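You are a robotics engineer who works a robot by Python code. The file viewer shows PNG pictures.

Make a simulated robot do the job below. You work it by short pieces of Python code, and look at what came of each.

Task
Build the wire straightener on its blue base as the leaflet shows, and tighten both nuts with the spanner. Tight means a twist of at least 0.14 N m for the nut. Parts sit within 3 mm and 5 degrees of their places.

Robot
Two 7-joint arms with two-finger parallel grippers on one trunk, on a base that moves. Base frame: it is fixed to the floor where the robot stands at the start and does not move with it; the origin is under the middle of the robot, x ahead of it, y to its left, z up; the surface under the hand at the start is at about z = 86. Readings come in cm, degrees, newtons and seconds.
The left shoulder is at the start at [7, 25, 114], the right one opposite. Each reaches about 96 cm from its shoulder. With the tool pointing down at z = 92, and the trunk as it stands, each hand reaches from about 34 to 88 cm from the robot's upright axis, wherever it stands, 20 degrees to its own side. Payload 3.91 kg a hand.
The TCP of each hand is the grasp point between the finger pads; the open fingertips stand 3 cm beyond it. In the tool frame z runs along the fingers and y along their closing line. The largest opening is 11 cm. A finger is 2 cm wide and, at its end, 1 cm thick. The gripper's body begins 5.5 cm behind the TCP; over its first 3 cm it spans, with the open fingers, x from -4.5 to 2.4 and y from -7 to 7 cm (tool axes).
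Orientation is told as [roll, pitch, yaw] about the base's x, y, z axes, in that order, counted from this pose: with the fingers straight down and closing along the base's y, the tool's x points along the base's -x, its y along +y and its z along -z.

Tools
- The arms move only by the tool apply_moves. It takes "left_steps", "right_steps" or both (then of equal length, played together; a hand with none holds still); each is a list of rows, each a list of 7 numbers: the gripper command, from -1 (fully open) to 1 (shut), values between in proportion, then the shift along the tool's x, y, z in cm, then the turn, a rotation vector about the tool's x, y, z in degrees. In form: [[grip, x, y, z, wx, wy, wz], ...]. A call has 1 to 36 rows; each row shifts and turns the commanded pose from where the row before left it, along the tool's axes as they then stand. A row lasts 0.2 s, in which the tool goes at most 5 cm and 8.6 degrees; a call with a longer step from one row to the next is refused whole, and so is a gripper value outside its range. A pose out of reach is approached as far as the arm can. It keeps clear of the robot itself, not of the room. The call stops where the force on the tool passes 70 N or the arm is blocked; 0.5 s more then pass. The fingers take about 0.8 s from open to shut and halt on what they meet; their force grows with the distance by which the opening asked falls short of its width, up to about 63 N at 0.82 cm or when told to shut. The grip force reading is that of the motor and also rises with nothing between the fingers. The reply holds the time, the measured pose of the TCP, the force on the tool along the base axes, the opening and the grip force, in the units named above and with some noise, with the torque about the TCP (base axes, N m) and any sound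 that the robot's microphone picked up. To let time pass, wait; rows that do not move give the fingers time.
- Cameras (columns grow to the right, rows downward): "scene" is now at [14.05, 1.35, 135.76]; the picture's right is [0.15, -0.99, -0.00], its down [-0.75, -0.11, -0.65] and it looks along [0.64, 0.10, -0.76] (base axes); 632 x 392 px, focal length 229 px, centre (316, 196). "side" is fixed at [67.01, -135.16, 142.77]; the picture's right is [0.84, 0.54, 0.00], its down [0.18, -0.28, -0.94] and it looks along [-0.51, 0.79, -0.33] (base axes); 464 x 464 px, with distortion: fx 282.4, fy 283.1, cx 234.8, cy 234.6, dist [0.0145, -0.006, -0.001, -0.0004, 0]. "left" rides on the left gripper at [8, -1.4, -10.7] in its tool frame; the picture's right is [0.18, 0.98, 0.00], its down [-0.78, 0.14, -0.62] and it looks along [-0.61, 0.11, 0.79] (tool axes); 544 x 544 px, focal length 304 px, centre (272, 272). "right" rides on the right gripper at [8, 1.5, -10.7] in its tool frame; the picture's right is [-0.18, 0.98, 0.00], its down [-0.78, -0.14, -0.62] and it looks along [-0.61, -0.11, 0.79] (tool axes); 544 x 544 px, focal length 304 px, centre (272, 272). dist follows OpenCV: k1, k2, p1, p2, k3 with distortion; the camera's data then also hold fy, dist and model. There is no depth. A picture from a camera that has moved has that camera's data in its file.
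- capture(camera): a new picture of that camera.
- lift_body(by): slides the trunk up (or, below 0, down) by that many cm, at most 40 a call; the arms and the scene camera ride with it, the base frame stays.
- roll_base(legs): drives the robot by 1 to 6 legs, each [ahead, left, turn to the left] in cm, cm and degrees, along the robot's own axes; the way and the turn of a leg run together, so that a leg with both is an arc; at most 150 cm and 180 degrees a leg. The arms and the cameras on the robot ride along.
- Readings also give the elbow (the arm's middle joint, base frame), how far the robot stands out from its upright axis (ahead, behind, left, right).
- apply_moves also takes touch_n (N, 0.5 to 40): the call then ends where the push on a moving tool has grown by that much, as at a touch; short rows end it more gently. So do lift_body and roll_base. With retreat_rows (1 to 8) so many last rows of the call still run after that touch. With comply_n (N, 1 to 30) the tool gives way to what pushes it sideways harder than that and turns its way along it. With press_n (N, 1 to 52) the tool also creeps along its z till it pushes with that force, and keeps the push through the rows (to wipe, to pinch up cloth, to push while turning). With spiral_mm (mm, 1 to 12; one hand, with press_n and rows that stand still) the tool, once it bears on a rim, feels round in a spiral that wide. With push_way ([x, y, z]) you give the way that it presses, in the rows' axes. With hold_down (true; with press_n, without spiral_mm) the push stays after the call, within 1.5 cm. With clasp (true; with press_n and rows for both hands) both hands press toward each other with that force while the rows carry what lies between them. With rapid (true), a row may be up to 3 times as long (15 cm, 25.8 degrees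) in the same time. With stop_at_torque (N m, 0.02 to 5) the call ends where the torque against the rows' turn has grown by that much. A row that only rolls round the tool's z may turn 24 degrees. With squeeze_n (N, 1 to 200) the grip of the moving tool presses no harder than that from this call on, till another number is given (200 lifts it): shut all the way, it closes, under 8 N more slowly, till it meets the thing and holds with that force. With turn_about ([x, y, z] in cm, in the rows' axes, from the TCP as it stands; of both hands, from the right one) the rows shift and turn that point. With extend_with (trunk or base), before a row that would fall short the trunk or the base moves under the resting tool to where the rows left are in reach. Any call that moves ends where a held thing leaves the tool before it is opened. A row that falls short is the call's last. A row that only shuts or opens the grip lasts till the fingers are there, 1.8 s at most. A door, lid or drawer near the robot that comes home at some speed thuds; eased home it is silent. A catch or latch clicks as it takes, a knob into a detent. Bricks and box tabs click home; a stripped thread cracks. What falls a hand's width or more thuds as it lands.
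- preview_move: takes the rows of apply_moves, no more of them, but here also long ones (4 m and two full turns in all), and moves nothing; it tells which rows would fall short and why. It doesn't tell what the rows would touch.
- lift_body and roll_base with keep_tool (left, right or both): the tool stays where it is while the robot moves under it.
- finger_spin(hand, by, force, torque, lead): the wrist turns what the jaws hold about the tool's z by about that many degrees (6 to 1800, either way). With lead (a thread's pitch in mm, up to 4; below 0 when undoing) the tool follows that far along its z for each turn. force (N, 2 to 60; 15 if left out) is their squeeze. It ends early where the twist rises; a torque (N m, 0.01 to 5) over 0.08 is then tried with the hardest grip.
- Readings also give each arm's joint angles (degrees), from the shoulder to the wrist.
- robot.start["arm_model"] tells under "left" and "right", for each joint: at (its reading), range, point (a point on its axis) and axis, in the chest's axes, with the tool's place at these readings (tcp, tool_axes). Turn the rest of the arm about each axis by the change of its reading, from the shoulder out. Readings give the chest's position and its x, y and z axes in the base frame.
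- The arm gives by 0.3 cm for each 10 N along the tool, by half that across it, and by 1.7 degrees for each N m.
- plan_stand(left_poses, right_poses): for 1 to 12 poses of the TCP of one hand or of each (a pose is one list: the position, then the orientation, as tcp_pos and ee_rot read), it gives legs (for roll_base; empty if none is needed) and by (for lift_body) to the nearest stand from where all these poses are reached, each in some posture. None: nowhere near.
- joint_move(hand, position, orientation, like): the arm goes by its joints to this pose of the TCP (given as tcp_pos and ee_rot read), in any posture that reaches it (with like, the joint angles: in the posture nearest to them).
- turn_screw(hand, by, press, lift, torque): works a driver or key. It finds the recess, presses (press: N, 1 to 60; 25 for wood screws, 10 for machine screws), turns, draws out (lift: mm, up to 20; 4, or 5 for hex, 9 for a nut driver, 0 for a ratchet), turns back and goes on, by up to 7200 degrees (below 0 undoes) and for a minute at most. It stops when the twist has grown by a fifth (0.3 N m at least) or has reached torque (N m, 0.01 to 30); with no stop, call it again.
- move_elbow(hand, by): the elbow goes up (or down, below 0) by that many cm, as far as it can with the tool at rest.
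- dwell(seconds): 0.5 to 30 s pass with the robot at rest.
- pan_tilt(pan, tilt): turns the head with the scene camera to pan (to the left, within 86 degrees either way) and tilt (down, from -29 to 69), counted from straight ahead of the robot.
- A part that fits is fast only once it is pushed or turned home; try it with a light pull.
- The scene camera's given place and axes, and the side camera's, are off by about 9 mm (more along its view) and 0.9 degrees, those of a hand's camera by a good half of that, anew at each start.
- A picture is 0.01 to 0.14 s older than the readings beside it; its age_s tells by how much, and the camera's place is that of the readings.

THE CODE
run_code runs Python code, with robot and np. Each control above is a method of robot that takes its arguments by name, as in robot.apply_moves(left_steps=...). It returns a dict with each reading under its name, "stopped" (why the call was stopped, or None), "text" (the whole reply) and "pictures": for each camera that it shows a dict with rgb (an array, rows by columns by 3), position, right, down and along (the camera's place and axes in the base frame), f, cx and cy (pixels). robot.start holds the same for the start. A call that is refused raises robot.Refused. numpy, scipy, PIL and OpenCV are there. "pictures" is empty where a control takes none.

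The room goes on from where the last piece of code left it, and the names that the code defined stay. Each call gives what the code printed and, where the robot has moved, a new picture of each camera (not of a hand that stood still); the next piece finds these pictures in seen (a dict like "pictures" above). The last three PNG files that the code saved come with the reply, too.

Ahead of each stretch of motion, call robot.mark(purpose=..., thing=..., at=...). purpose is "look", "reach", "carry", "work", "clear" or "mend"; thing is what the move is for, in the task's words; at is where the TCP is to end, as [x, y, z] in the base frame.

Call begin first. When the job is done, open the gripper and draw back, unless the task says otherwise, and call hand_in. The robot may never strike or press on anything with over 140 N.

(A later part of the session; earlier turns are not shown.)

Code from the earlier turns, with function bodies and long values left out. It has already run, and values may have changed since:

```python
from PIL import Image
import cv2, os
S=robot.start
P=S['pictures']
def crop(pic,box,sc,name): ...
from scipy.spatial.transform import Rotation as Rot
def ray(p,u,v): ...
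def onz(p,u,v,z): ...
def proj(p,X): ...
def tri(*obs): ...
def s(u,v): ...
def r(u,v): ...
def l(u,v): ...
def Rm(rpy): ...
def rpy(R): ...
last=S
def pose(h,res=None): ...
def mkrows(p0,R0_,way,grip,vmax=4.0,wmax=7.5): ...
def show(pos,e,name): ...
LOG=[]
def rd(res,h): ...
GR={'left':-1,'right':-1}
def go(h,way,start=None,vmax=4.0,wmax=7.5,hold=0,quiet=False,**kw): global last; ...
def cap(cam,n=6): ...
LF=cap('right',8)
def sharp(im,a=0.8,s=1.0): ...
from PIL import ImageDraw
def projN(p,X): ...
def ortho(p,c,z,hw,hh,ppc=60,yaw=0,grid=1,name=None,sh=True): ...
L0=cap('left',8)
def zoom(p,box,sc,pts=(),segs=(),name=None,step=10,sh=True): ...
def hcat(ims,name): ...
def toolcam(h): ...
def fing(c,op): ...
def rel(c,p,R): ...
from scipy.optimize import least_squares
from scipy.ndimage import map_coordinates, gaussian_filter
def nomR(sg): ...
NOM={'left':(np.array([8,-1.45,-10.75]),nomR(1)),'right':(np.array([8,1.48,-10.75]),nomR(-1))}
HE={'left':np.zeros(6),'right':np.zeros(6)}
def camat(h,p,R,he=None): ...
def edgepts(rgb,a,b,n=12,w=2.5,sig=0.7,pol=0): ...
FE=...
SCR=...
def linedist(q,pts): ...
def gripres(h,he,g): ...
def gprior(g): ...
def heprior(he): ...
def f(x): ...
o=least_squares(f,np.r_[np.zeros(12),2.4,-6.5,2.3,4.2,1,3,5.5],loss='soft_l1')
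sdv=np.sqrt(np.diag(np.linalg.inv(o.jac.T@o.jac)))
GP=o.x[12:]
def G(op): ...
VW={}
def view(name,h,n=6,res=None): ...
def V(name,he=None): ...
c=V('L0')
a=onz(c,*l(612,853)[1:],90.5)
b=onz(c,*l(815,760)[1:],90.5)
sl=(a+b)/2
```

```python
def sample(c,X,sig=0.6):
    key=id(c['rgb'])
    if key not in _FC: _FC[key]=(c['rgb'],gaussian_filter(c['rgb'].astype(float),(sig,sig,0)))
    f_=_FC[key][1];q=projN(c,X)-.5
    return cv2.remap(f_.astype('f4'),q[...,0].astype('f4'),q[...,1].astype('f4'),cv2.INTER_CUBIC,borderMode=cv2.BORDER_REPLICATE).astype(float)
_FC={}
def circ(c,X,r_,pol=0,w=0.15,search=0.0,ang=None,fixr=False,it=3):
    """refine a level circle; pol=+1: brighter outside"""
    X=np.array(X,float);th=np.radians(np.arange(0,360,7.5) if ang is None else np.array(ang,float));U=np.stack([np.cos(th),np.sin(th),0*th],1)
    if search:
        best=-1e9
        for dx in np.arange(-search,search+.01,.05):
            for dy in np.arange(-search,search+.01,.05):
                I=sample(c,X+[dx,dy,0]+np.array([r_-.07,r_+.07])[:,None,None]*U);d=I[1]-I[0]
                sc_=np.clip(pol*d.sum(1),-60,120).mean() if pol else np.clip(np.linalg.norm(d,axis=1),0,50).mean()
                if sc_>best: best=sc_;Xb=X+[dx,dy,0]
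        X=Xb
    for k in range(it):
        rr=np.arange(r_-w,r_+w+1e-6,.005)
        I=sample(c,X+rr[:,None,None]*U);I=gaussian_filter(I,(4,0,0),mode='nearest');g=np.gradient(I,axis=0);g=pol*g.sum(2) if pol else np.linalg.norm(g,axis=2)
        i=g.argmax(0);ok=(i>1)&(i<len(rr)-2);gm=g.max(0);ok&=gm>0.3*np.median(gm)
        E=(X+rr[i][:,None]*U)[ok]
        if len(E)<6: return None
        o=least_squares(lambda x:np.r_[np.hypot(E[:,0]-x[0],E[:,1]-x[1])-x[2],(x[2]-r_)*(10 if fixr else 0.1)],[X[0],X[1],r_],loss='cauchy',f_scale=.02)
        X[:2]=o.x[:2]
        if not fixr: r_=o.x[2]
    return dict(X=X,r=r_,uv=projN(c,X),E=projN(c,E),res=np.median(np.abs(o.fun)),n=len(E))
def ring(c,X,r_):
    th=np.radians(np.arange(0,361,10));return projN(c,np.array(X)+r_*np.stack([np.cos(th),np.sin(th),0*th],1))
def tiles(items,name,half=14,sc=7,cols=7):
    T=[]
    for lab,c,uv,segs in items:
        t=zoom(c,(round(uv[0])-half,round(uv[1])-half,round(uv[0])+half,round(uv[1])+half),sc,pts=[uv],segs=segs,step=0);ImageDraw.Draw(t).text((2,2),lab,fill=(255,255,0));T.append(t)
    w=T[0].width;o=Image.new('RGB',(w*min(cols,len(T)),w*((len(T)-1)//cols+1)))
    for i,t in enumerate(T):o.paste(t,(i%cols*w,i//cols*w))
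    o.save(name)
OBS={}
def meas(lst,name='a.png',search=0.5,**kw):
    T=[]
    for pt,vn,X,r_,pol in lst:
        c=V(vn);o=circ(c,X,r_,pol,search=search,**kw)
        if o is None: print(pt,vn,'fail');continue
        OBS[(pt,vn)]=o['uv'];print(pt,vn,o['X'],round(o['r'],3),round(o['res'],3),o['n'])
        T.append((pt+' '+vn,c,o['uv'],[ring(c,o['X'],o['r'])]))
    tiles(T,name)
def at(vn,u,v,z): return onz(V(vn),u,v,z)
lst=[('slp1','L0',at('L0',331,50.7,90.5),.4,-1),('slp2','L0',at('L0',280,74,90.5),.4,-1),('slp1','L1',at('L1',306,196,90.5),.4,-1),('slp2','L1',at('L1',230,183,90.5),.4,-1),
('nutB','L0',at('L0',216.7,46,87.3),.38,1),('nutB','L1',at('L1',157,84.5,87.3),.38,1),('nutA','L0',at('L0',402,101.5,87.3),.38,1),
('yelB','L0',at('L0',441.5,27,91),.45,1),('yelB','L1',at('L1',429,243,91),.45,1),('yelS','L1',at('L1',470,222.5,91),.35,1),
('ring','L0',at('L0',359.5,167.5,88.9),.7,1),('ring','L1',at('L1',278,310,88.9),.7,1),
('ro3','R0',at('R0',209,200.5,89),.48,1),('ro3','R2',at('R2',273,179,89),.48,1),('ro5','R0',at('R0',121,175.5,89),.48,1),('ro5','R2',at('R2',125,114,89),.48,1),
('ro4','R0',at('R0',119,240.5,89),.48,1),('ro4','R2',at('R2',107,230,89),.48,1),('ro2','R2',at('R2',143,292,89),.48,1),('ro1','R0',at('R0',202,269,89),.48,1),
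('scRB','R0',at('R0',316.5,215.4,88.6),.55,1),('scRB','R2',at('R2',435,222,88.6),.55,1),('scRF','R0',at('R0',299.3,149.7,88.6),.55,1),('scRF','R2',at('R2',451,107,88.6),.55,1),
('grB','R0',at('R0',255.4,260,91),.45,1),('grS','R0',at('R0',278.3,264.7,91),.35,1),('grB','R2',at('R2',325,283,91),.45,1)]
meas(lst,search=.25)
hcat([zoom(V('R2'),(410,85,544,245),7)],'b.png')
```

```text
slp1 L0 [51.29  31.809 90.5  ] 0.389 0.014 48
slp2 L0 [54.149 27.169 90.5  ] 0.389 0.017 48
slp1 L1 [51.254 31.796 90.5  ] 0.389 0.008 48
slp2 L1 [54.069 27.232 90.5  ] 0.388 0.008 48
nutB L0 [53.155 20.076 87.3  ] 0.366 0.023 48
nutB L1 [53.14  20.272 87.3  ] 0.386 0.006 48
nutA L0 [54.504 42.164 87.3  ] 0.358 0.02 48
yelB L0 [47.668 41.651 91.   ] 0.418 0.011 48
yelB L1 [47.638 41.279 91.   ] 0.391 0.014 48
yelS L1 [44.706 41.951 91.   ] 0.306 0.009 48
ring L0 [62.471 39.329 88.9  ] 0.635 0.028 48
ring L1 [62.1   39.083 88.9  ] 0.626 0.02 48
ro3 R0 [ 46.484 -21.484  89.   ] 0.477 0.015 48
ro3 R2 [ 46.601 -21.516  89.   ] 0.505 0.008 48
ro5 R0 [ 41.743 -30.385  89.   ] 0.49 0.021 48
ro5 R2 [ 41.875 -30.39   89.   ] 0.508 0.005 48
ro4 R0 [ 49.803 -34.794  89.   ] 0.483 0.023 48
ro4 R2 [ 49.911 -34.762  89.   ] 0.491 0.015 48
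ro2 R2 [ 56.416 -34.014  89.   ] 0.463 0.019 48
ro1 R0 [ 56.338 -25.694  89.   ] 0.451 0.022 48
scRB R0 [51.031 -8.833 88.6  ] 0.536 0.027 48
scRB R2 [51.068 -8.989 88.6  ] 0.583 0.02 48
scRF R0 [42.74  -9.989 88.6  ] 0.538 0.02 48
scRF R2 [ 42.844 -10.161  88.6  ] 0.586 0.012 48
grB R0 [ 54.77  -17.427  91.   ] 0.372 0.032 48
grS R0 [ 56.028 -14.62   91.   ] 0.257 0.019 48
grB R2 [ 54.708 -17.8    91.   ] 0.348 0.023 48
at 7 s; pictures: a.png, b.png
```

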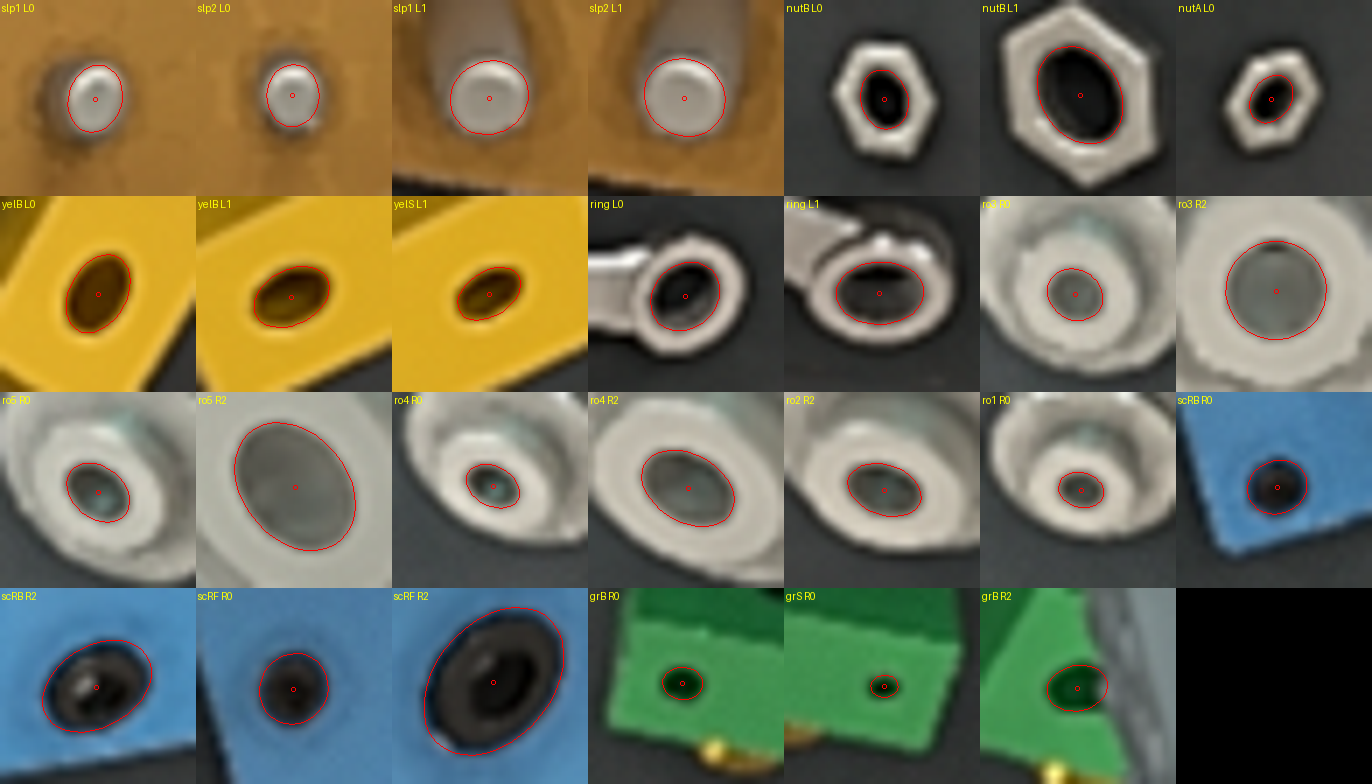

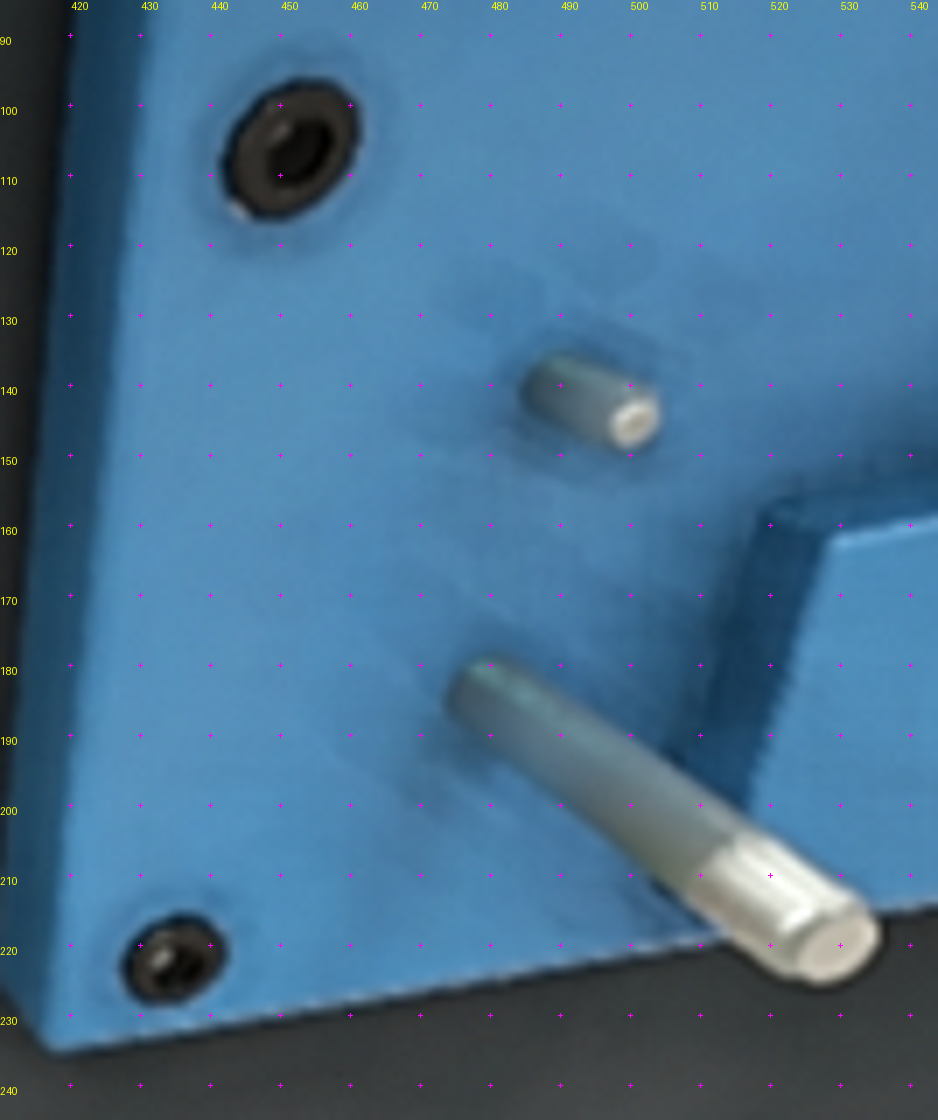

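```python
OBS.pop(('grB','R2'))
OBS[('stR','R2')]=np.array([529.7,220.3]);OBS[('dwR','R2')]=np.array([500.5,145.5])
def r0(u,v,z): return at('R0',*r(u,v)[1:],z)
meas([('stR','R0',r0(563,460,94.2),.33,-1),('dwR','R0',r0(597,578,89.6),.22,-1),('pR','R0',r0(438,507,92.3),.39,-1),('pM','R0',r0(290,552,92.3),.39,-1),('pL','R0',r0(130,600,92.3),.39,-1),('pC','R0',r0(315,795,90),.33,-1)],search=.2,w=.1)
def line_fit(pts):
    m=np.median(pts,0)
    for k in range(3):
        u,s_,vt=np.linalg.svd(pts-pts.mean(0));n=vt[1];d=(pts-pts.mean(0))@n
        if k<2 and len(pts)>5: pts=pts[np.abs(d)<=max(0.25,np.percentile(np.abs(d),75))]
    return n,pts.mean(0)@n
def quad(rgb,cs,w=2.5,pol=0,trim=.12):
    cs=np.array(cs,float)
    for it in range(2):
        Ls=[]
        for i in range(len(cs)):
            a,b=cs[i],cs[(i+1)%len(cs)];Ls.append(line_fit(edgepts(rgb,a+trim*(b-a),b-trim*(b-a),16,w if it==0 else 1.5)))
        cs=np.array([np.linalg.solve([Ls[i-1][0],Ls[i][0]],[Ls[i-1][1],Ls[i][1]]) for i in range(len(cs))])
    return cs
q0=quad(VW['L0']['rgb'],[(355.3,61),(264.5,101.5),(250,60.5),(346,14)])
q1=quad(VW['L1']['rgb'],[(328,212.5),(196.5,191),(199,135),(344.5,161.5)])
hcat([zoom(V('L0'),(240,5,365,110),5,segs=[np.vstack([q0,q0[:1]])]),zoom(V('L1'),(190,120,350,220),5,segs=[np.vstack([q1,q1[:1]])])],'b.png')
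def BA(show=True,extra=None):
    global GP,PT
    vns=sorted({v for _,v in OBS});names=sorted({p for p,_ in OBS if sum(1 for a,_ in OBS if a==p)>1})
    X0=[tri(*[(V(v),*OBS[(p,v)]) for a,v in OBS if a==p])[0] for p in names]
    idx={v:[(names.index(p),OBS[(p,vv)]) for p,vv in OBS if vv==v and p in names] for v in vns};vns=[v for v in vns if idx[v]]
    def f(x,det=False):
        he={'left':x[:6],'right':x[6:12]};g=x[12:19];dv=x[19:19+6*len(vns)].reshape(-1,6);X=x[19+6*len(vns):].reshape(-1,3)
        r_=[gripres('left',he['left'],g)*.7,gripres('right',he['right'],g)*.7,gprior(g),heprior(he['left']),heprior(he['right']),(dv/[.03,.03,.03,.05,.05,.05]).ravel()];D={}
        for k,v in enumerate(vns):
            w=VW[v];c=camat(w['h'],w['p']+dv[k,:3],Rot.from_rotvec(np.radians(dv[k,3:])).as_matrix()@w['R'],he[w['h']])
            e=projN(c,X[[i for i,_ in idx[v]]])-np.array([u for _,u in idx[v]]);r_.append(e.ravel()/.3);D[v]=e
        if extra: r_.append(extra(dict(zip(names,X))))
        return D if det else np.concatenate(r_)
    o=least_squares(f,np.r_[HE['left'],HE['right'],GP,np.zeros(6*len(vns)),np.ravel(X0)],loss='soft_l1')
    sd=np.sqrt(np.diag(np.linalg.inv(o.jac.T@o.jac)));x=o.x
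    HE['left']=x[:6];HE['right']=x[6:12];GP=x[12:19];PT=dict(zip(names,x[19+6*len(vns):].reshape(-1,3)));SD=sd[19+6*len(vns):].reshape(-1,3)
    print('HE',x[:6],x[6:12],'\nsd',sd[:12],'\nGP',GP,o.cost)
    D=f(x,True)
    for k,v in enumerate(vns):
        VW[v]['dv']=x[19+6*k:25+6*k]
        if show: print(v,VW[v]['dv'],'rms',np.sqrt((D[v]**2).mean()).round(2),[names[i] for (i,_),e in zip(idx[v],D[v]) if np.abs(e).max()>.8])
    if show:
        for i,n in enumerate(names): print(n,PT[n],SD[i])
def V(name,he=None):
    v=VW[name];dv=v.get('dv',np.zeros(6));c=camat(v['h'],v['p']+dv[:3],Rot.from_rotvec(np.radians(dv[3:])).as_matrix()@v['R'],he);c['rgb']=v['rgb'];return c
for i in range(2): OBS[(f'slc{i}','L0')]=q0[i];OBS[(f'slc{i}','L1')]=q1[i]
BA()
```

```text
stR R0 [47.981 -6.386 94.2  ] 0.315 0.018 40
dwR R0 [45.021 -6.798 89.6  ] 0.198 0.018 48
pR R0 [47.84  -1.323 92.3  ] 0.434 0.015 48
pM R0 [47.026  4.101 92.3  ] 0.405 0.018 48
pL R0 [46.283  9.469 92.3  ] 0.412 0.014 48
pC R0 [39.16   3.063 90.   ] 0.315 0.013 48
HE [ 0.355 -0.142 -0.375 -0.648  0.194  0.062] [ 0.275 -0.207  0.679 -0.303 -0.316  0.15 ] 
sd [0.063 0.051 0.133 0.126 0.148 0.177 0.059 0.038 0.131 0.093 0.172 0.144] 
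GP [ 2.372 -6.331  2.474  4.515  0.958  2.995  5.516] 17.597762140108014
L0 [ 0.012  0.047 -0.005  0.055 -0.019 -0.01 ] rms 0.09 []
L1 [-0.012 -0.047  0.005 -0.016  0.006 -0.   ] rms 0.05 []
R0 [ 0.005  0.008 -0.004  0.004 -0.007  0.021] rms 0.08 []
R2 [-0.005 -0.008  0.004  0.003  0.005 -0.016] rms 0.04 []
dwR [45.142 -6.74  89.481] [0.094 0.065 0.165]
nutB [53.284 20.149 86.77 ] [0.094 0.081 0.267]
ring [62.908 39.8   87.912] [0.108 0.127 0.211]
ro3 [ 46.68  -21.518  88.822] [0.11  0.045 0.239]
ro4 [ 49.741 -34.545  89.363] [0.555 0.662 1.015]
ro5 [ 41.941 -30.557  88.648] [0.102 0.174 0.382]
scRB [51.29  -8.762 88.29 ] [0.11  0.07  0.182]
scRF [42.924 -9.942 88.223] [0.091 0.058 0.171]
slc0 [51.936 35.497 87.204] [0.079 0.11  0.228]
slc1 [57.656 26.196 87.102] [0.099 0.082 0.227]
slp1 [51.407 32.024 89.887] [0.074 0.092 0.216]
slp2 [54.303 27.302 89.896] [0.084 0.077 0.215]
stR [48.271 -6.264 93.753] [0.091 0.063 0.154]
yelB [47.707 42.208 89.995] [0.078 0.123 0.198]
at 7 s; pictures: a.png, b.png
```

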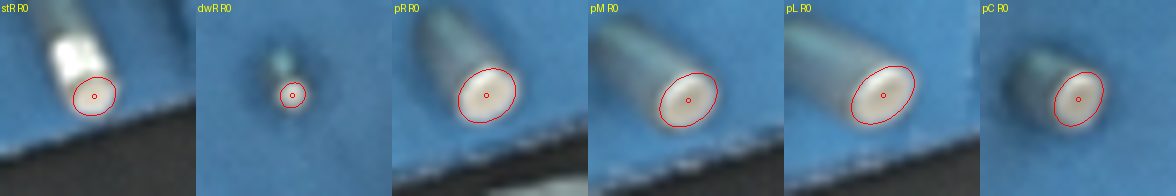

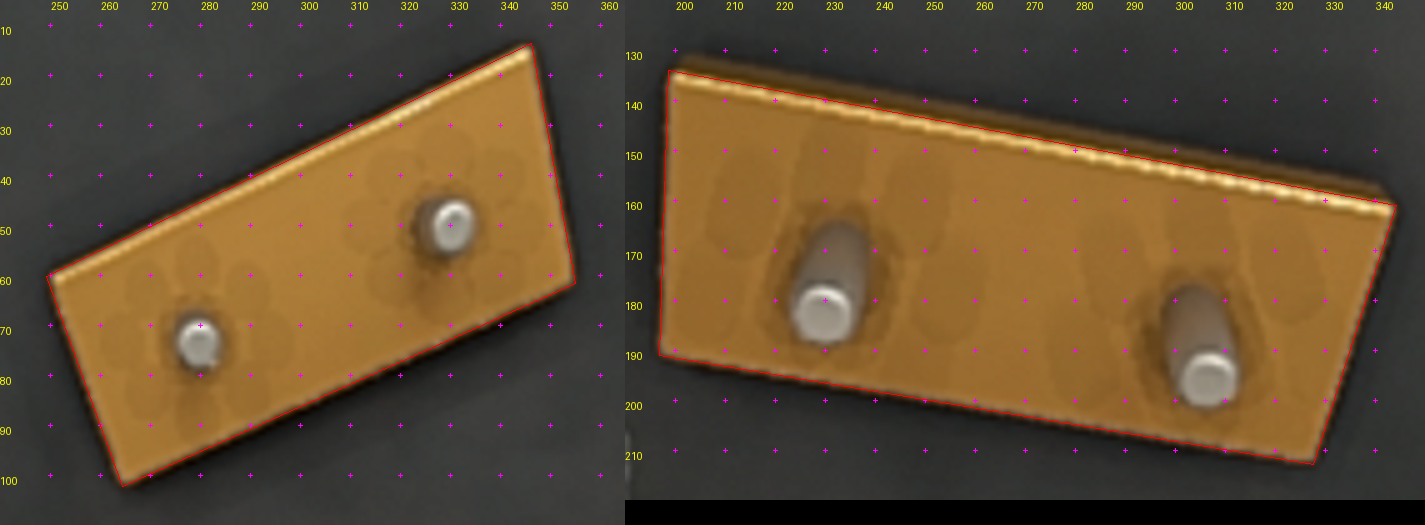

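```python
def Y(a): return Rm((0,0,a))
def grip(h,op,squeeze=None,n=1):
    global last
    kw={} if squeeze is None else dict(squeeze_n=squeeze)
    g=1.0 if op is None else G(op)
    res=robot.apply_moves(**{h+'_steps':[[g,0,0,0,0,0,0]]*n},**kw);last=res;GR[h]=g;LOG.append(res);print(rd(res,h));return res
robot.mark(purpose='reach',thing='slide with two pins',at=[52.85,29.66,90.6])
go('left',[((52.85,29.66,92),Y(31.5),G(7.8),3),((52.85,29.66,90.6),Y(31.5),None,1.0)])
view('L2','left')
```

```text
left t=8.3 pos=[53.0, 29.61, 90.5] rot=[0.1, 0.1, 31.7] F=[0.6, -0.6, -0.1] T=[-0.02, 0.01, -0.02] open=7.8 gf=0.1 J=[87.8, 58.8, -94.6, 112.5, -93.5, 84.5, -94.4] stopped=None
at 8 s; pictures: scene, left, side
```

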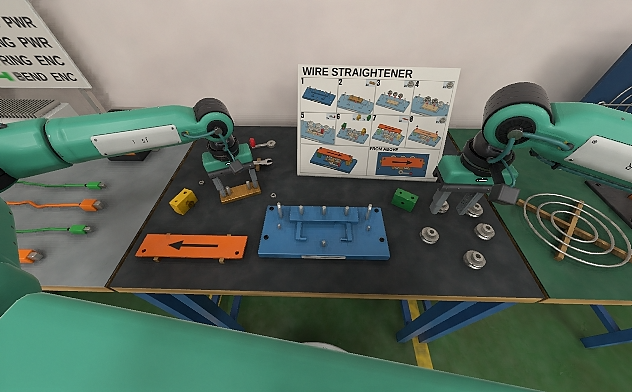

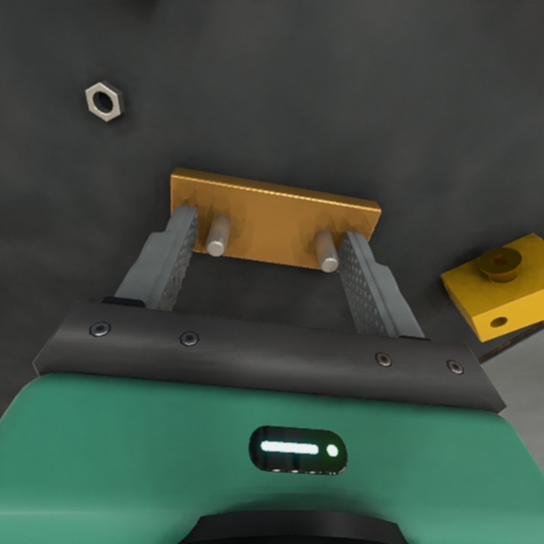

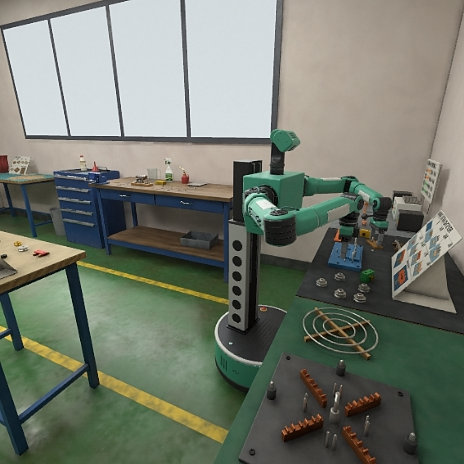

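```python
meas([('slp1','L2',PT['slp1'],.39,-1),('slp2','L2',PT['slp2'],.39,-1),('nutB','L2',PT['nutB'],.39,1),('yelB','L2',PT['yelB'],.42,1)],search=.2,w=.1)
BA()
grip('left',None,squeeze=25,n=1)
print(last['text'])
```

```text
slp1 L2 [51.305 31.899 89.887] 0.418 0.01 48
slp2 L2 [54.15  27.227 89.896] 0.403 0.015 48
nutB L2 [53.142 20.114 86.77 ] 0.405 0.005 48
yelB L2 [47.609 42.066 89.995] 0.433 0.009 48
HE [ 0.327 -0.136 -0.375 -0.631  0.318  0.066] [ 0.258 -0.212  0.686 -0.308 -0.281  0.138] 
sd [0.055 0.047 0.128 0.109 0.12  0.175 0.054 0.036 0.127 0.091 0.17  0.141] 
GP [ 2.367 -6.328  2.468  4.506  0.956  2.995  5.509] 20.01934009989411
L0 [ 0.016  0.027 -0.001  0.037 -0.022  0.001] rms 0.06 []
L1 [-0.073 -0.086 -0.008 -0.015  0.017 -0.008] rms 0.08 []
L2 [ 0.015  0.009  0.01  -0.002 -0.003 -0.002] rms 0.09 []
R0 [ 0.007  0.008 -0.003  0.003 -0.01   0.021] rms 0.09 []
R2 [-0.007 -0.008  0.003  0.003  0.007 -0.015] rms 0.04 []
dwR [45.142 -6.74  89.469] [0.092 0.064 0.162]
nutB [53.245 20.069 86.565] [0.077 0.051 0.178]
ring [62.887 39.804 87.768] [0.091 0.098 0.19 ]
ro3 [ 46.683 -21.518  88.807] [0.108 0.045 0.236]
ro4 [ 49.745 -34.542  89.351] [0.554 0.663 1.017]
ro5 [ 41.948 -30.564  88.625] [0.099 0.174 0.381]
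scRB [51.29  -8.76  88.274] [0.109 0.07  0.179]
scRF [42.924 -9.942 88.212] [0.088 0.057 0.168]
slc0 [51.881 35.494 87.065] [0.063 0.08  0.198]
slc1 [57.623 26.156 86.964] [0.081 0.054 0.198]
slp1 [51.366 32.008 89.746] [0.057 0.059 0.151]
slp2 [54.267 27.28  89.735] [0.065 0.047 0.153]
stR [48.273 -6.264 93.739] [0.088 0.062 0.151]
yelB [47.638 42.222 89.886] [0.063 0.078 0.147]
left t=9.2 pos=[52.95, 29.69, 90.54] rot=[0.0, 0.0, 31.4] F=[0.2, 0.4, 0.3] T=[-0.01, 0.01, 0.04] open=6.54 gf=22.8 J=[87.8, 58.9, -94.5, 112.7, -93.7, 84.4, -94.6] stopped=None
clock: 9.2
left_tcp_pos: [52.95, 29.69, 90.54]
left_ee_rot: [0.0, 0.0, 31.4]
left_wrist_force: [0.2, 0.4, 0.3]
left_mean force: [0.08, 0.22, 0.14]
left_ft_torque: [-0.01, 0.01, 0.04]
left_opening: 6.54
left_grasp_force: 22.8
left_joint angles: [87.8, 58.9, -94.5, 112.7, -93.7, 84.4, -94.6]
left_elbow: [29.34, 57.85, 112.75]
right_tcp_pos: [46.84, -21.48, 99.75]
right_ee_rot: [-0.1, -0.3, 7.0]
right_wrist_force: [0.9, 0.6, 0.3]
right_mean force: [0.0, 0.09, 0.06]
right_ft_torque: [-0.04, 0.01, -0.01]
right_opening: 4.5
right_grasp_force: 0.1
right_joint angles: [91.9, 53.1, -84.5, 124.1, -85.6, 95.0, -115.6]
right_elbow: [32.41, -55.92, 115.27]
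left joints allow a turn about the tool's z of: [70.0, -260.0]
trunk travel left (down, up): [-57.5, 36.5]
robot x, y, heading: [0.34, 0.04, 0.3]
stands out: [58.4, 29.0, 65.7, 62.9]
chest position: [0.52, -0.01, 114.39]
chest axes: [[1.0, 0.0, -0.0036], [0.0, 1.0, -0.0002], [0.0036, 0.0002, 1.0]]
head pan, tilt: [8.6, 49.2]
at 9 s; pictures: scene, left, side, a.png
```

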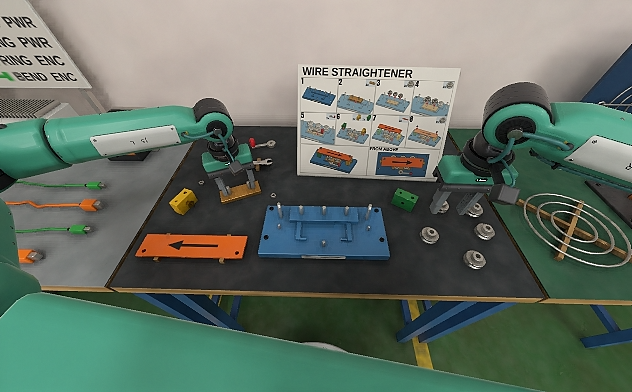

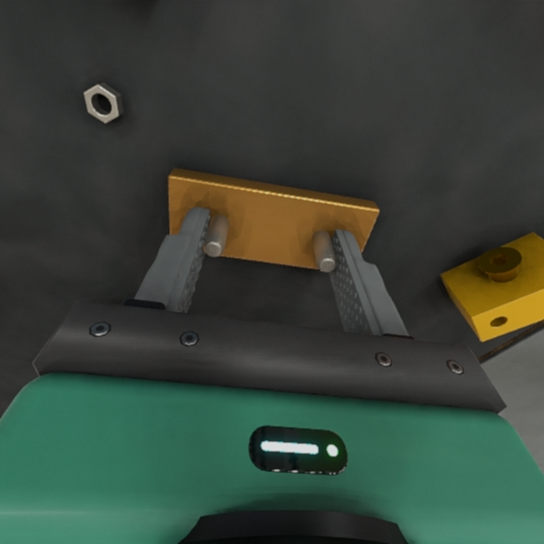

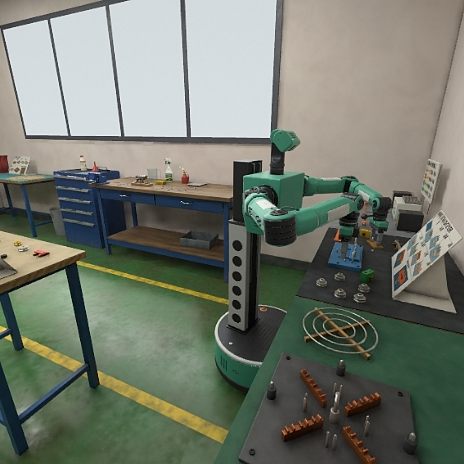

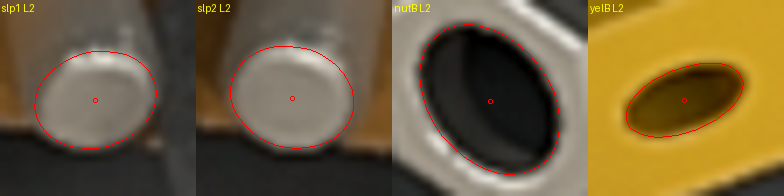

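```python
print(robot.preview_move(left_steps=[[1,0,0,0,0,0,0]]).keys())
c=V('R0')
pins={k:onz(c,*OBS[(k,'R0')],91.85) for k in ('pL','pM','pR')};print(pins)
d=pins['pL']-pins['pR'];BY=np.degrees(np.arctan2(-d[0],d[1]));print(BY,np.linalg.norm(d)/2)
BO=np.mean(list(pins.values()),0)
def B(x,y,z):
    a=np.radians(BY);return np.array([BO[0]+x*np.cos(a)-y*np.sin(a),BO[1]+x*np.sin(a)+y*np.cos(a),z])
def iB(X):
    a=np.radians(BY);d=np.array(X)-BO;return np.array([d[0]*np.cos(a)+d[1]*np.sin(a),-d[0]*np.sin(a)+d[1]*np.cos(a),X[2]])
print(iB(PT['stR']),iB(PT['dwR']),iB(PT['scRB']),iB(PT['scRF']))
ortho(c,B(-4,0,0),88.6,9,6,70,yaw=BY,name='a.png')
tg=B(-4.6,0,100.3)
robot.mark(purpose='carry',thing='slide with two pins',at=B(-4.6,0,92.6).round(1).tolist())
p,R=pose('left')
go('left',[(p+[0,0,4],R,None,2.5),(p+[-1.5,-3.5,9],Y(28)),(tg,Y(BY))],hold=2)
view('L3','left')
```

```text
dict_keys(['stopped', 'text', 'every row is in reach', 'pictures'])
{'pL': array([46.53 ,  9.846, 91.85 ]), 'pM': array([47.294,  4.39 , 91.85 ]), 'pR': array([48.128, -1.123, 91.85 ])}
8.289320307698047 5.542564120571948
[ -0.588 -10.662  93.739] [ -3.754 -10.681  89.469] [  2.038 -13.567  88.274] [ -6.411 -13.53   88.212]
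left t=12.1 pos=[42.61, 3.5, 100.28] rot=[0.1, 0.1, 8.6] F=[-0.3, -0.3, -4.5] T=[0.03, 0.0, 0.01] open=6.54 gf=23.2 J=[98.1, 25.8, -89.0, 120.8, -81.5, 90.2, -76.4] stopped=None
at 12 s; pictures: scene, left, side, a.png
```

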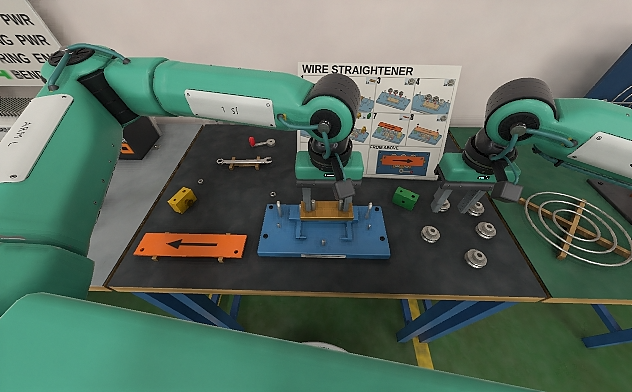

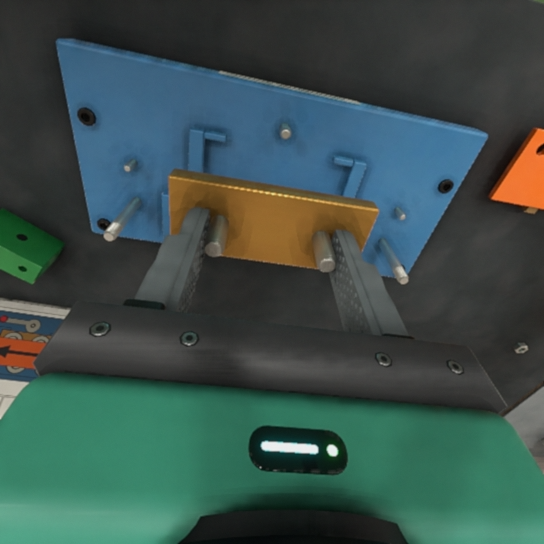

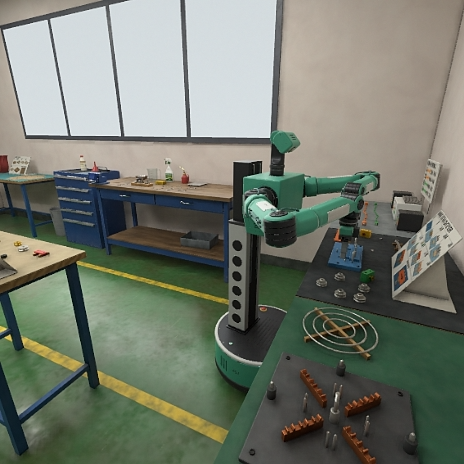

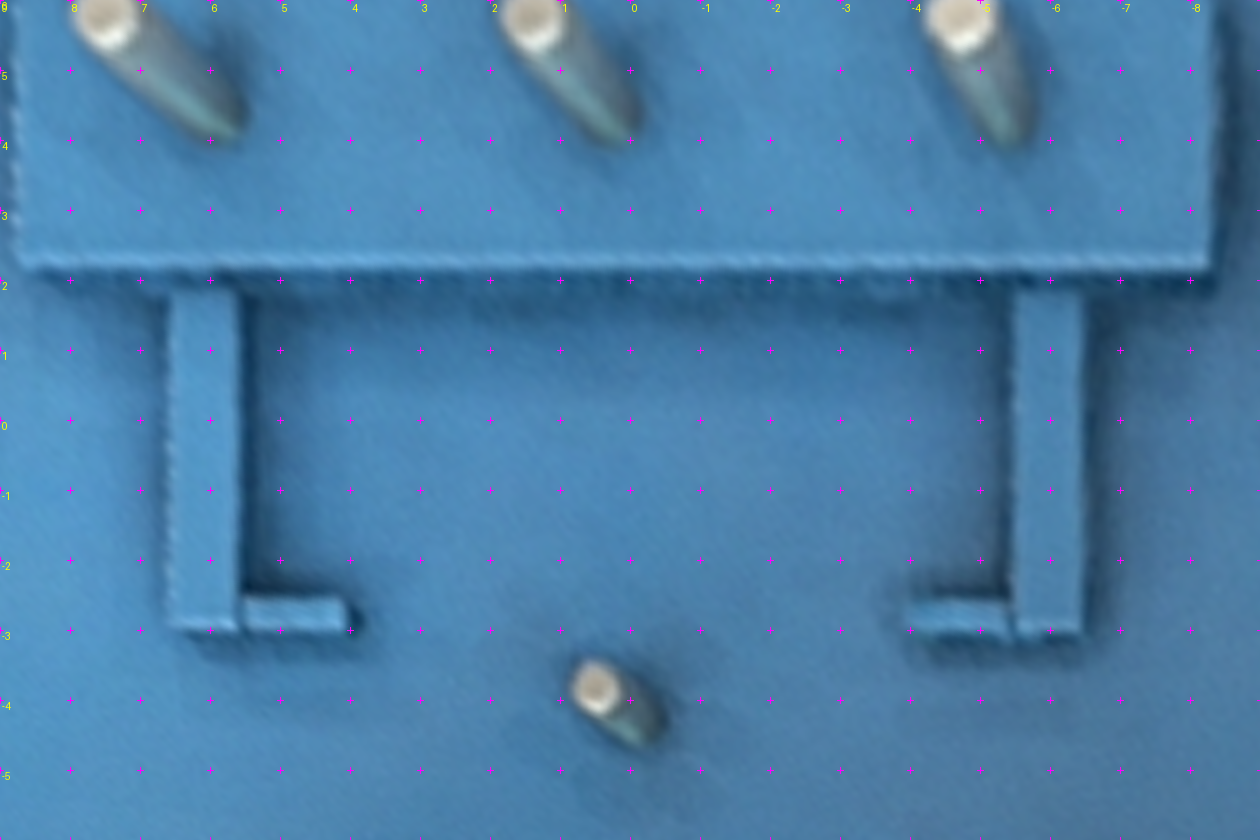

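```python
meas([('scRF','L3',PT['scRF'],.58,1),('scLF','L3',at('L3',445.5,186.5,88.2),.58,1),('stR','L3',PT['stR'],.34,-1),('stL','L3',at('L3',404,280,93.7),.34,-1),('dwR','L3',PT['dwR'],.2,-1),('dwL','L3',at('L3',403,217,89.45),.2,-1),
('pC','L3',at('L3',285.5,134.5,89.7),.31,-1),('grB','L3',at('L3',22.5,268.5,90),.42,1),('grS','L3',at('L3',22,237,90),.3,1),('nutA','L3',at('L3',522,349.5,86.65),.39,1)],search=.25,w=.1)
ortho(V('L3'),B(-4,0,0),88.6,9,6,70,yaw=BY,name='b.png')
zoom(V('L3'),(160,110,390,280),6,name='c.png')
```

```text
scRF L3 [42.728 -9.677 88.212] 0.588 0.013 48
scLF L3 [39.011 17.161 88.2  ] 0.596 0.02 48
stR L3 [48.136 -6.047 93.739] 0.313 0.009 45
stL L3 [45.233 15.164 93.7  ] 0.312 0.012 40
dwR L3 [44.969 -6.483 89.469] 0.2 0.008 48
dwL L3 [42.025 14.672 89.45 ] 0.199 0.018 48
pC L3 [39.11   3.475 89.7  ] 0.298 0.01 48
grB L3 [ 56.685 -14.495  90.   ] 0.313 0.014 48
grS L3 [ 53.18  -14.059  90.   ] 0.343 0.035 48
nutA L3 [54.665 42.382 86.65 ] 0.332 0.021 48
at 12 s; pictures: a.png, b.png, c.png
```

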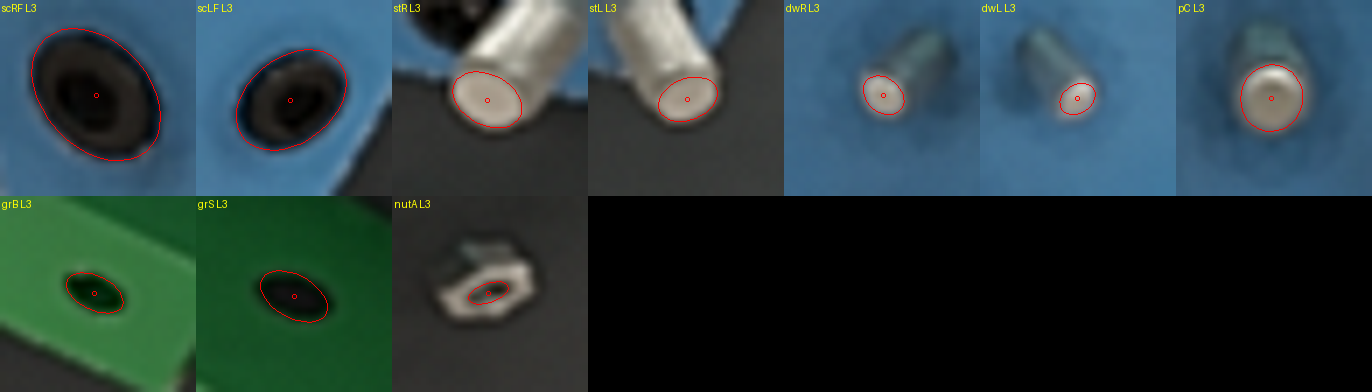

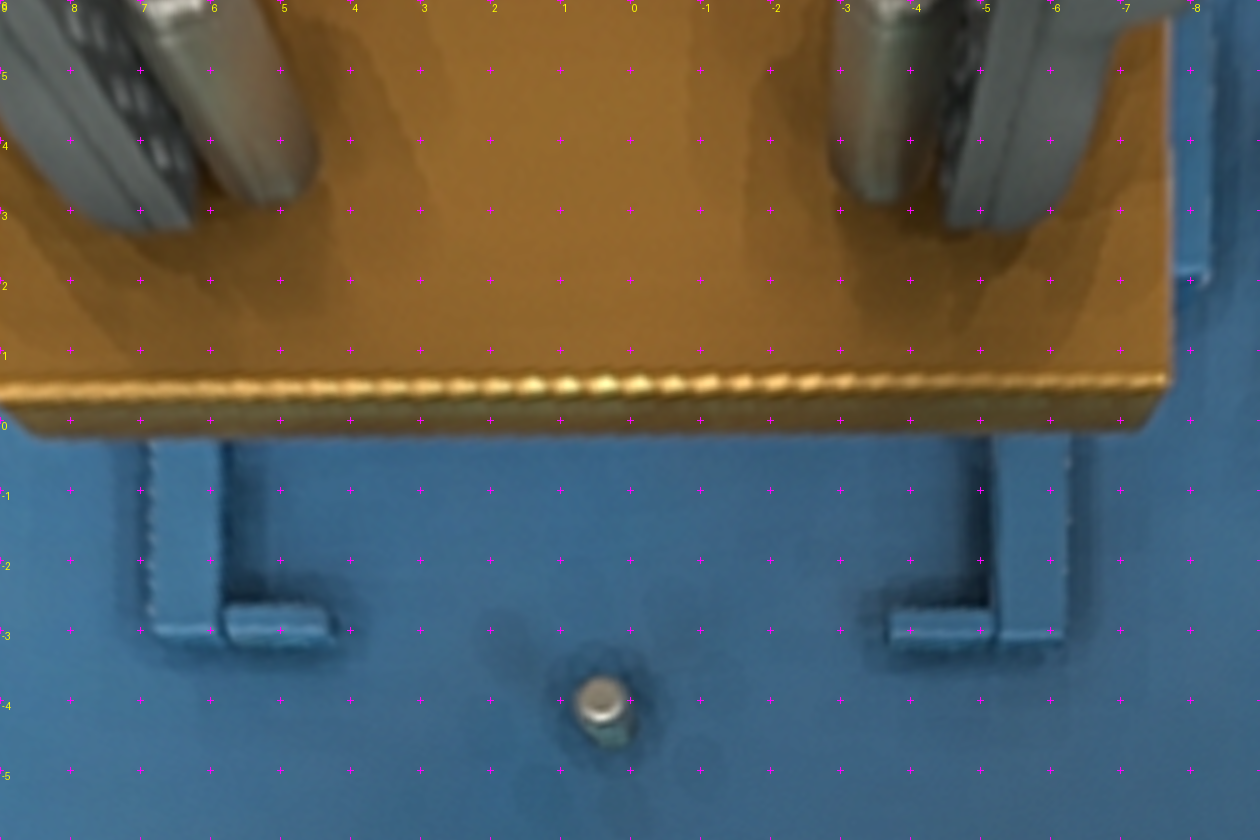

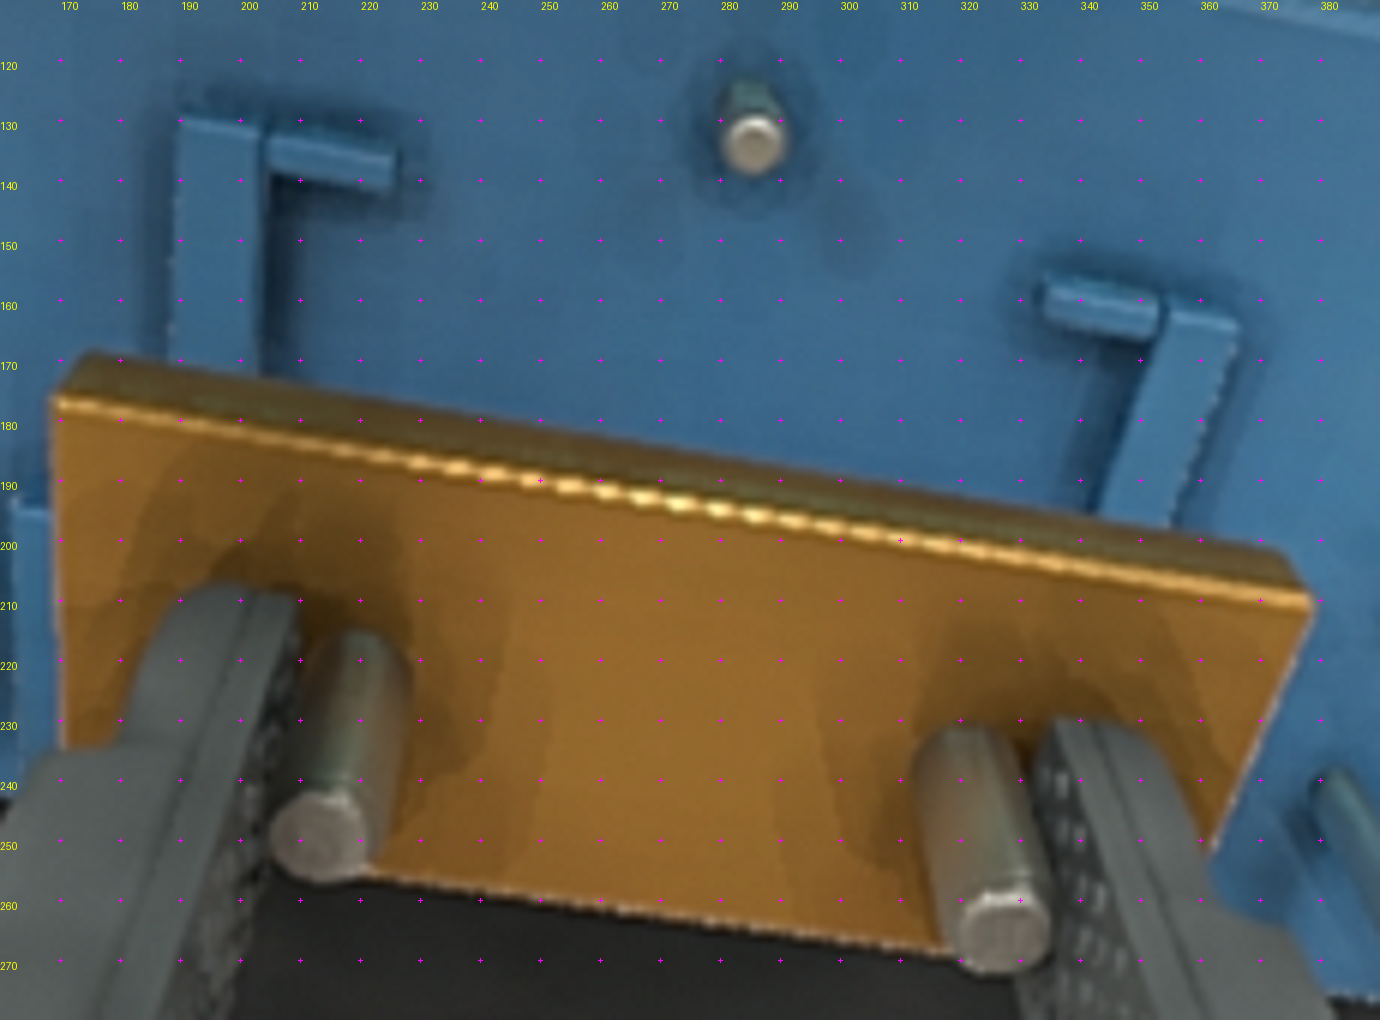

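```python
OBS[('grS','L3')]=OBS.pop(('grB','L3'))
OBS.pop(('nutA','L3'))
BA()
for k in PT:
    if k[:2] in('st','dw','sc','pC'): print(k,iB(PT[k]))
```

```text
HE [ 0.385 -0.131 -0.47  -0.554  0.262  0.073] [ 0.297 -0.228  0.571 -0.372 -0.1    0.044] 
sd [0.09  0.038 0.166 0.1   0.118 0.122 0.087 0.03  0.16  0.086 0.123 0.1  ] 
GP [ 2.408 -6.417  2.472  4.513  0.962  2.997  5.547] 25.03283189051971
L0 [ 0.012  0.033 -0.001  0.045 -0.017  0.003] rms 0.06 []
L1 [-0.08  -0.084 -0.01  -0.016  0.017 -0.009] rms 0.08 []
L2 [ 0.02   0.006  0.01  -0.002 -0.003 -0.003] rms 0.09 []
L3 [ 0.014 -0.025  0.002 -0.011 -0.009  0.007] rms 0.13 []
R0 [ 0.001  0.038  0.022  0.01  -0.01   0.02 ] rms 0.12 []
R2 [-0.016 -0.004 -0.025  0.007  0.012 -0.007] rms 0.09 []
dwR [45.055 -6.614 89.376] [0.097 0.041 0.205]
grS [ 56.702 -14.578  90.108] [0.168 0.064 0.244]
nutB [53.22  20.029 86.675] [0.087 0.064 0.209]
pC [39.164  3.461 89.455] [0.096 0.071 0.277]
ring [62.851 39.751 87.895] [0.106 0.104 0.225]
ro3 [ 46.647 -21.509  88.658] [0.123 0.044 0.271]
ro4 [ 49.974 -34.906  88.791] [0.605 0.722 1.117]
ro5 [ 41.9   -30.687  88.394] [0.118 0.176 0.413]
scRB [51.226 -8.662 88.192] [0.12  0.061 0.225]
scRF [42.815 -9.845 88.104] [0.094 0.038 0.207]
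slc0 [51.856 35.449 87.17 ] [0.081 0.09  0.227]
slc1 [57.595 26.114 87.082] [0.094 0.066 0.228]
slp1 [51.338 31.97  89.844] [0.077 0.07  0.186]
slp2 [54.239 27.242 89.839] [0.081 0.061 0.188]
stR [48.213 -6.158 93.708] [0.102 0.04  0.196]
yelB [47.612 42.179 89.975] [0.079 0.088 0.183]
dwR [ -3.822 -10.545  89.376]
pC [-8.2    0.275 89.455]
scRB [  1.989 -13.461  88.192]
scRF [ -6.505 -13.419  88.104]
stR [ -0.632 -10.548  93.708]
at 12 s; pictures: none, as the robot has not moved
```

```python
def prof(c,a,b,w=0.3,pol=0,n=40,ch=None):
    """edge near the level 3D segment a-b: offsets (to the left of a->b) for the two halves and the whole"""
    a=np.array(a,float);b=np.array(b,float);t=(b-a)/np.linalg.norm(b-a);nr=np.array([-t[1],t[0],0]);ss=np.arange(-w,w+1e-6,.005)
    X=a+((np.arange(n)+.5)/n)[None,:,None]*(b-a)+ss[:,None,None]*nr
    I=sample(c,X);out=[]
    for sl_ in (slice(0,n//2),slice(n//2,n),slice(0,n)):
        pr=gaussian_filter(I[:,sl_].mean(1),(4,0),mode='nearest');g=np.gradient(pr,axis=0)
        g=(g@np.array(ch,float)) if ch is not None else (pol*g.sum(1) if pol else np.linalg.norm(g,axis=1));out.append(ss[g.argmax()])
    return np.array(out)
c=V('L3');p,R=pose('left');print('tcp in B',iB(p))
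for zr in (88.5,):
    yl=5.75+prof(c,B(-6.2,5.75,zr),B(-4.4,5.75,zr),pol=1);yr=-5.3+prof(c,B(-6.2,-5.3,zr),B(-4.4,-5.3,zr),pol=-1)
    print('rails',yl,yr,(yl+yr)/2,yl-yr)
    print('stops',-6.65-prof(c,B(-6.65,4.4,zr),B(-6.65,5.5,zr),pol=1),-6.65-prof(c,B(-6.65,-5,zr),B(-6.65,-3.8,zr),pol=1))
    c0=V('R0')
    yl=5.75+prof(c0,B(-6.2,5.75,zr),B(-2.4,5.75,zr),pol=1);yr=-5.3+prof(c0,B(-6.2,-5.3,zr),B(-2.4,-5.3,zr),pol=-1)
    print('R0 rails',yl,yr,(yl+yr)/2,yl-yr)
    print('R0 stops',-6.65-prof(c0,B(-6.65,4.4,zr),B(-6.65,5.5,zr),pol=1),-6.65-prof(c0,B(-6.65,-5,zr),B(-6.65,-3.8,zr),pol=1))
print('pad front R0',-2.1-prof(c0,B(-2.1,-7,89.1),B(-2.1,7,89.1),pol=-1),' L3',-2.1-prof(c,B(-2.1,-7.9,89.1),B(-2.1,-7.6,89.1),pol=-1))
zs=p[2]-3.42
ortho(c,B(-4.6,0,0),zs,7,4,90,yaw=BY,name='a.png')
yl=5.5+prof(c,B(-6.6,5.5,zs),B(-4.6,5.5,zs),ch=(-1,0,1));yr=-5.5+prof(c,B(-6.6,-5.5,zs),B(-4.6,-5.5,zs),ch=(1,0,-1));print('slide',yl,yr,(yl+yr)/2,yl-yr)
print('back',-2.5-prof(c,B(-2.5,-2.3,zs),B(-2.5,2.3,zs),ch=(1,0,-1)),'front bottom',-6.8-prof(c,B(-6.8,-5,zs-1),B(-6.8,5,zs-1),ch=(-1,0,1)),'front top',-6.8-prof(c,B(-6.8,-5,zs),B(-6.8,5,zs),ch=(-1,0,0)))
```

```text
tcp in B [ -4.784  -0.183 100.28 ]
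rails [5.865 5.855 5.86 ] [-5.3  -5.26 -5.3 ] [0.283 0.298 0.28 ] [11.165 11.115 11.16 ]
stops [-6.62  -6.61  -6.615] [-6.665 -6.68  -6.67 ]
R0 rails [5.825 5.815 5.82 ] [-5.335 -5.33  -5.335] [0.245 0.243 0.243] [11.16  11.145 11.155]
R0 stops [-6.665 -6.655 -6.66 ] [-6.67  -6.69  -6.675]
pad front R0 [-2.215 -2.175 -2.195]  L3 [-2.165 -2.185 -2.17 ]
slide [5.27  5.28  5.275] [-5.675 -5.665 -5.67 ] [-0.202 -0.192 -0.197] [10.945 10.945 10.945]
back [-2.66  -2.685 -2.675] front bottom [-7.02 -7.05 -7.04] front top [-7.005 -7.06  -7.04 ]
at 12 s; pictures: a.png
```

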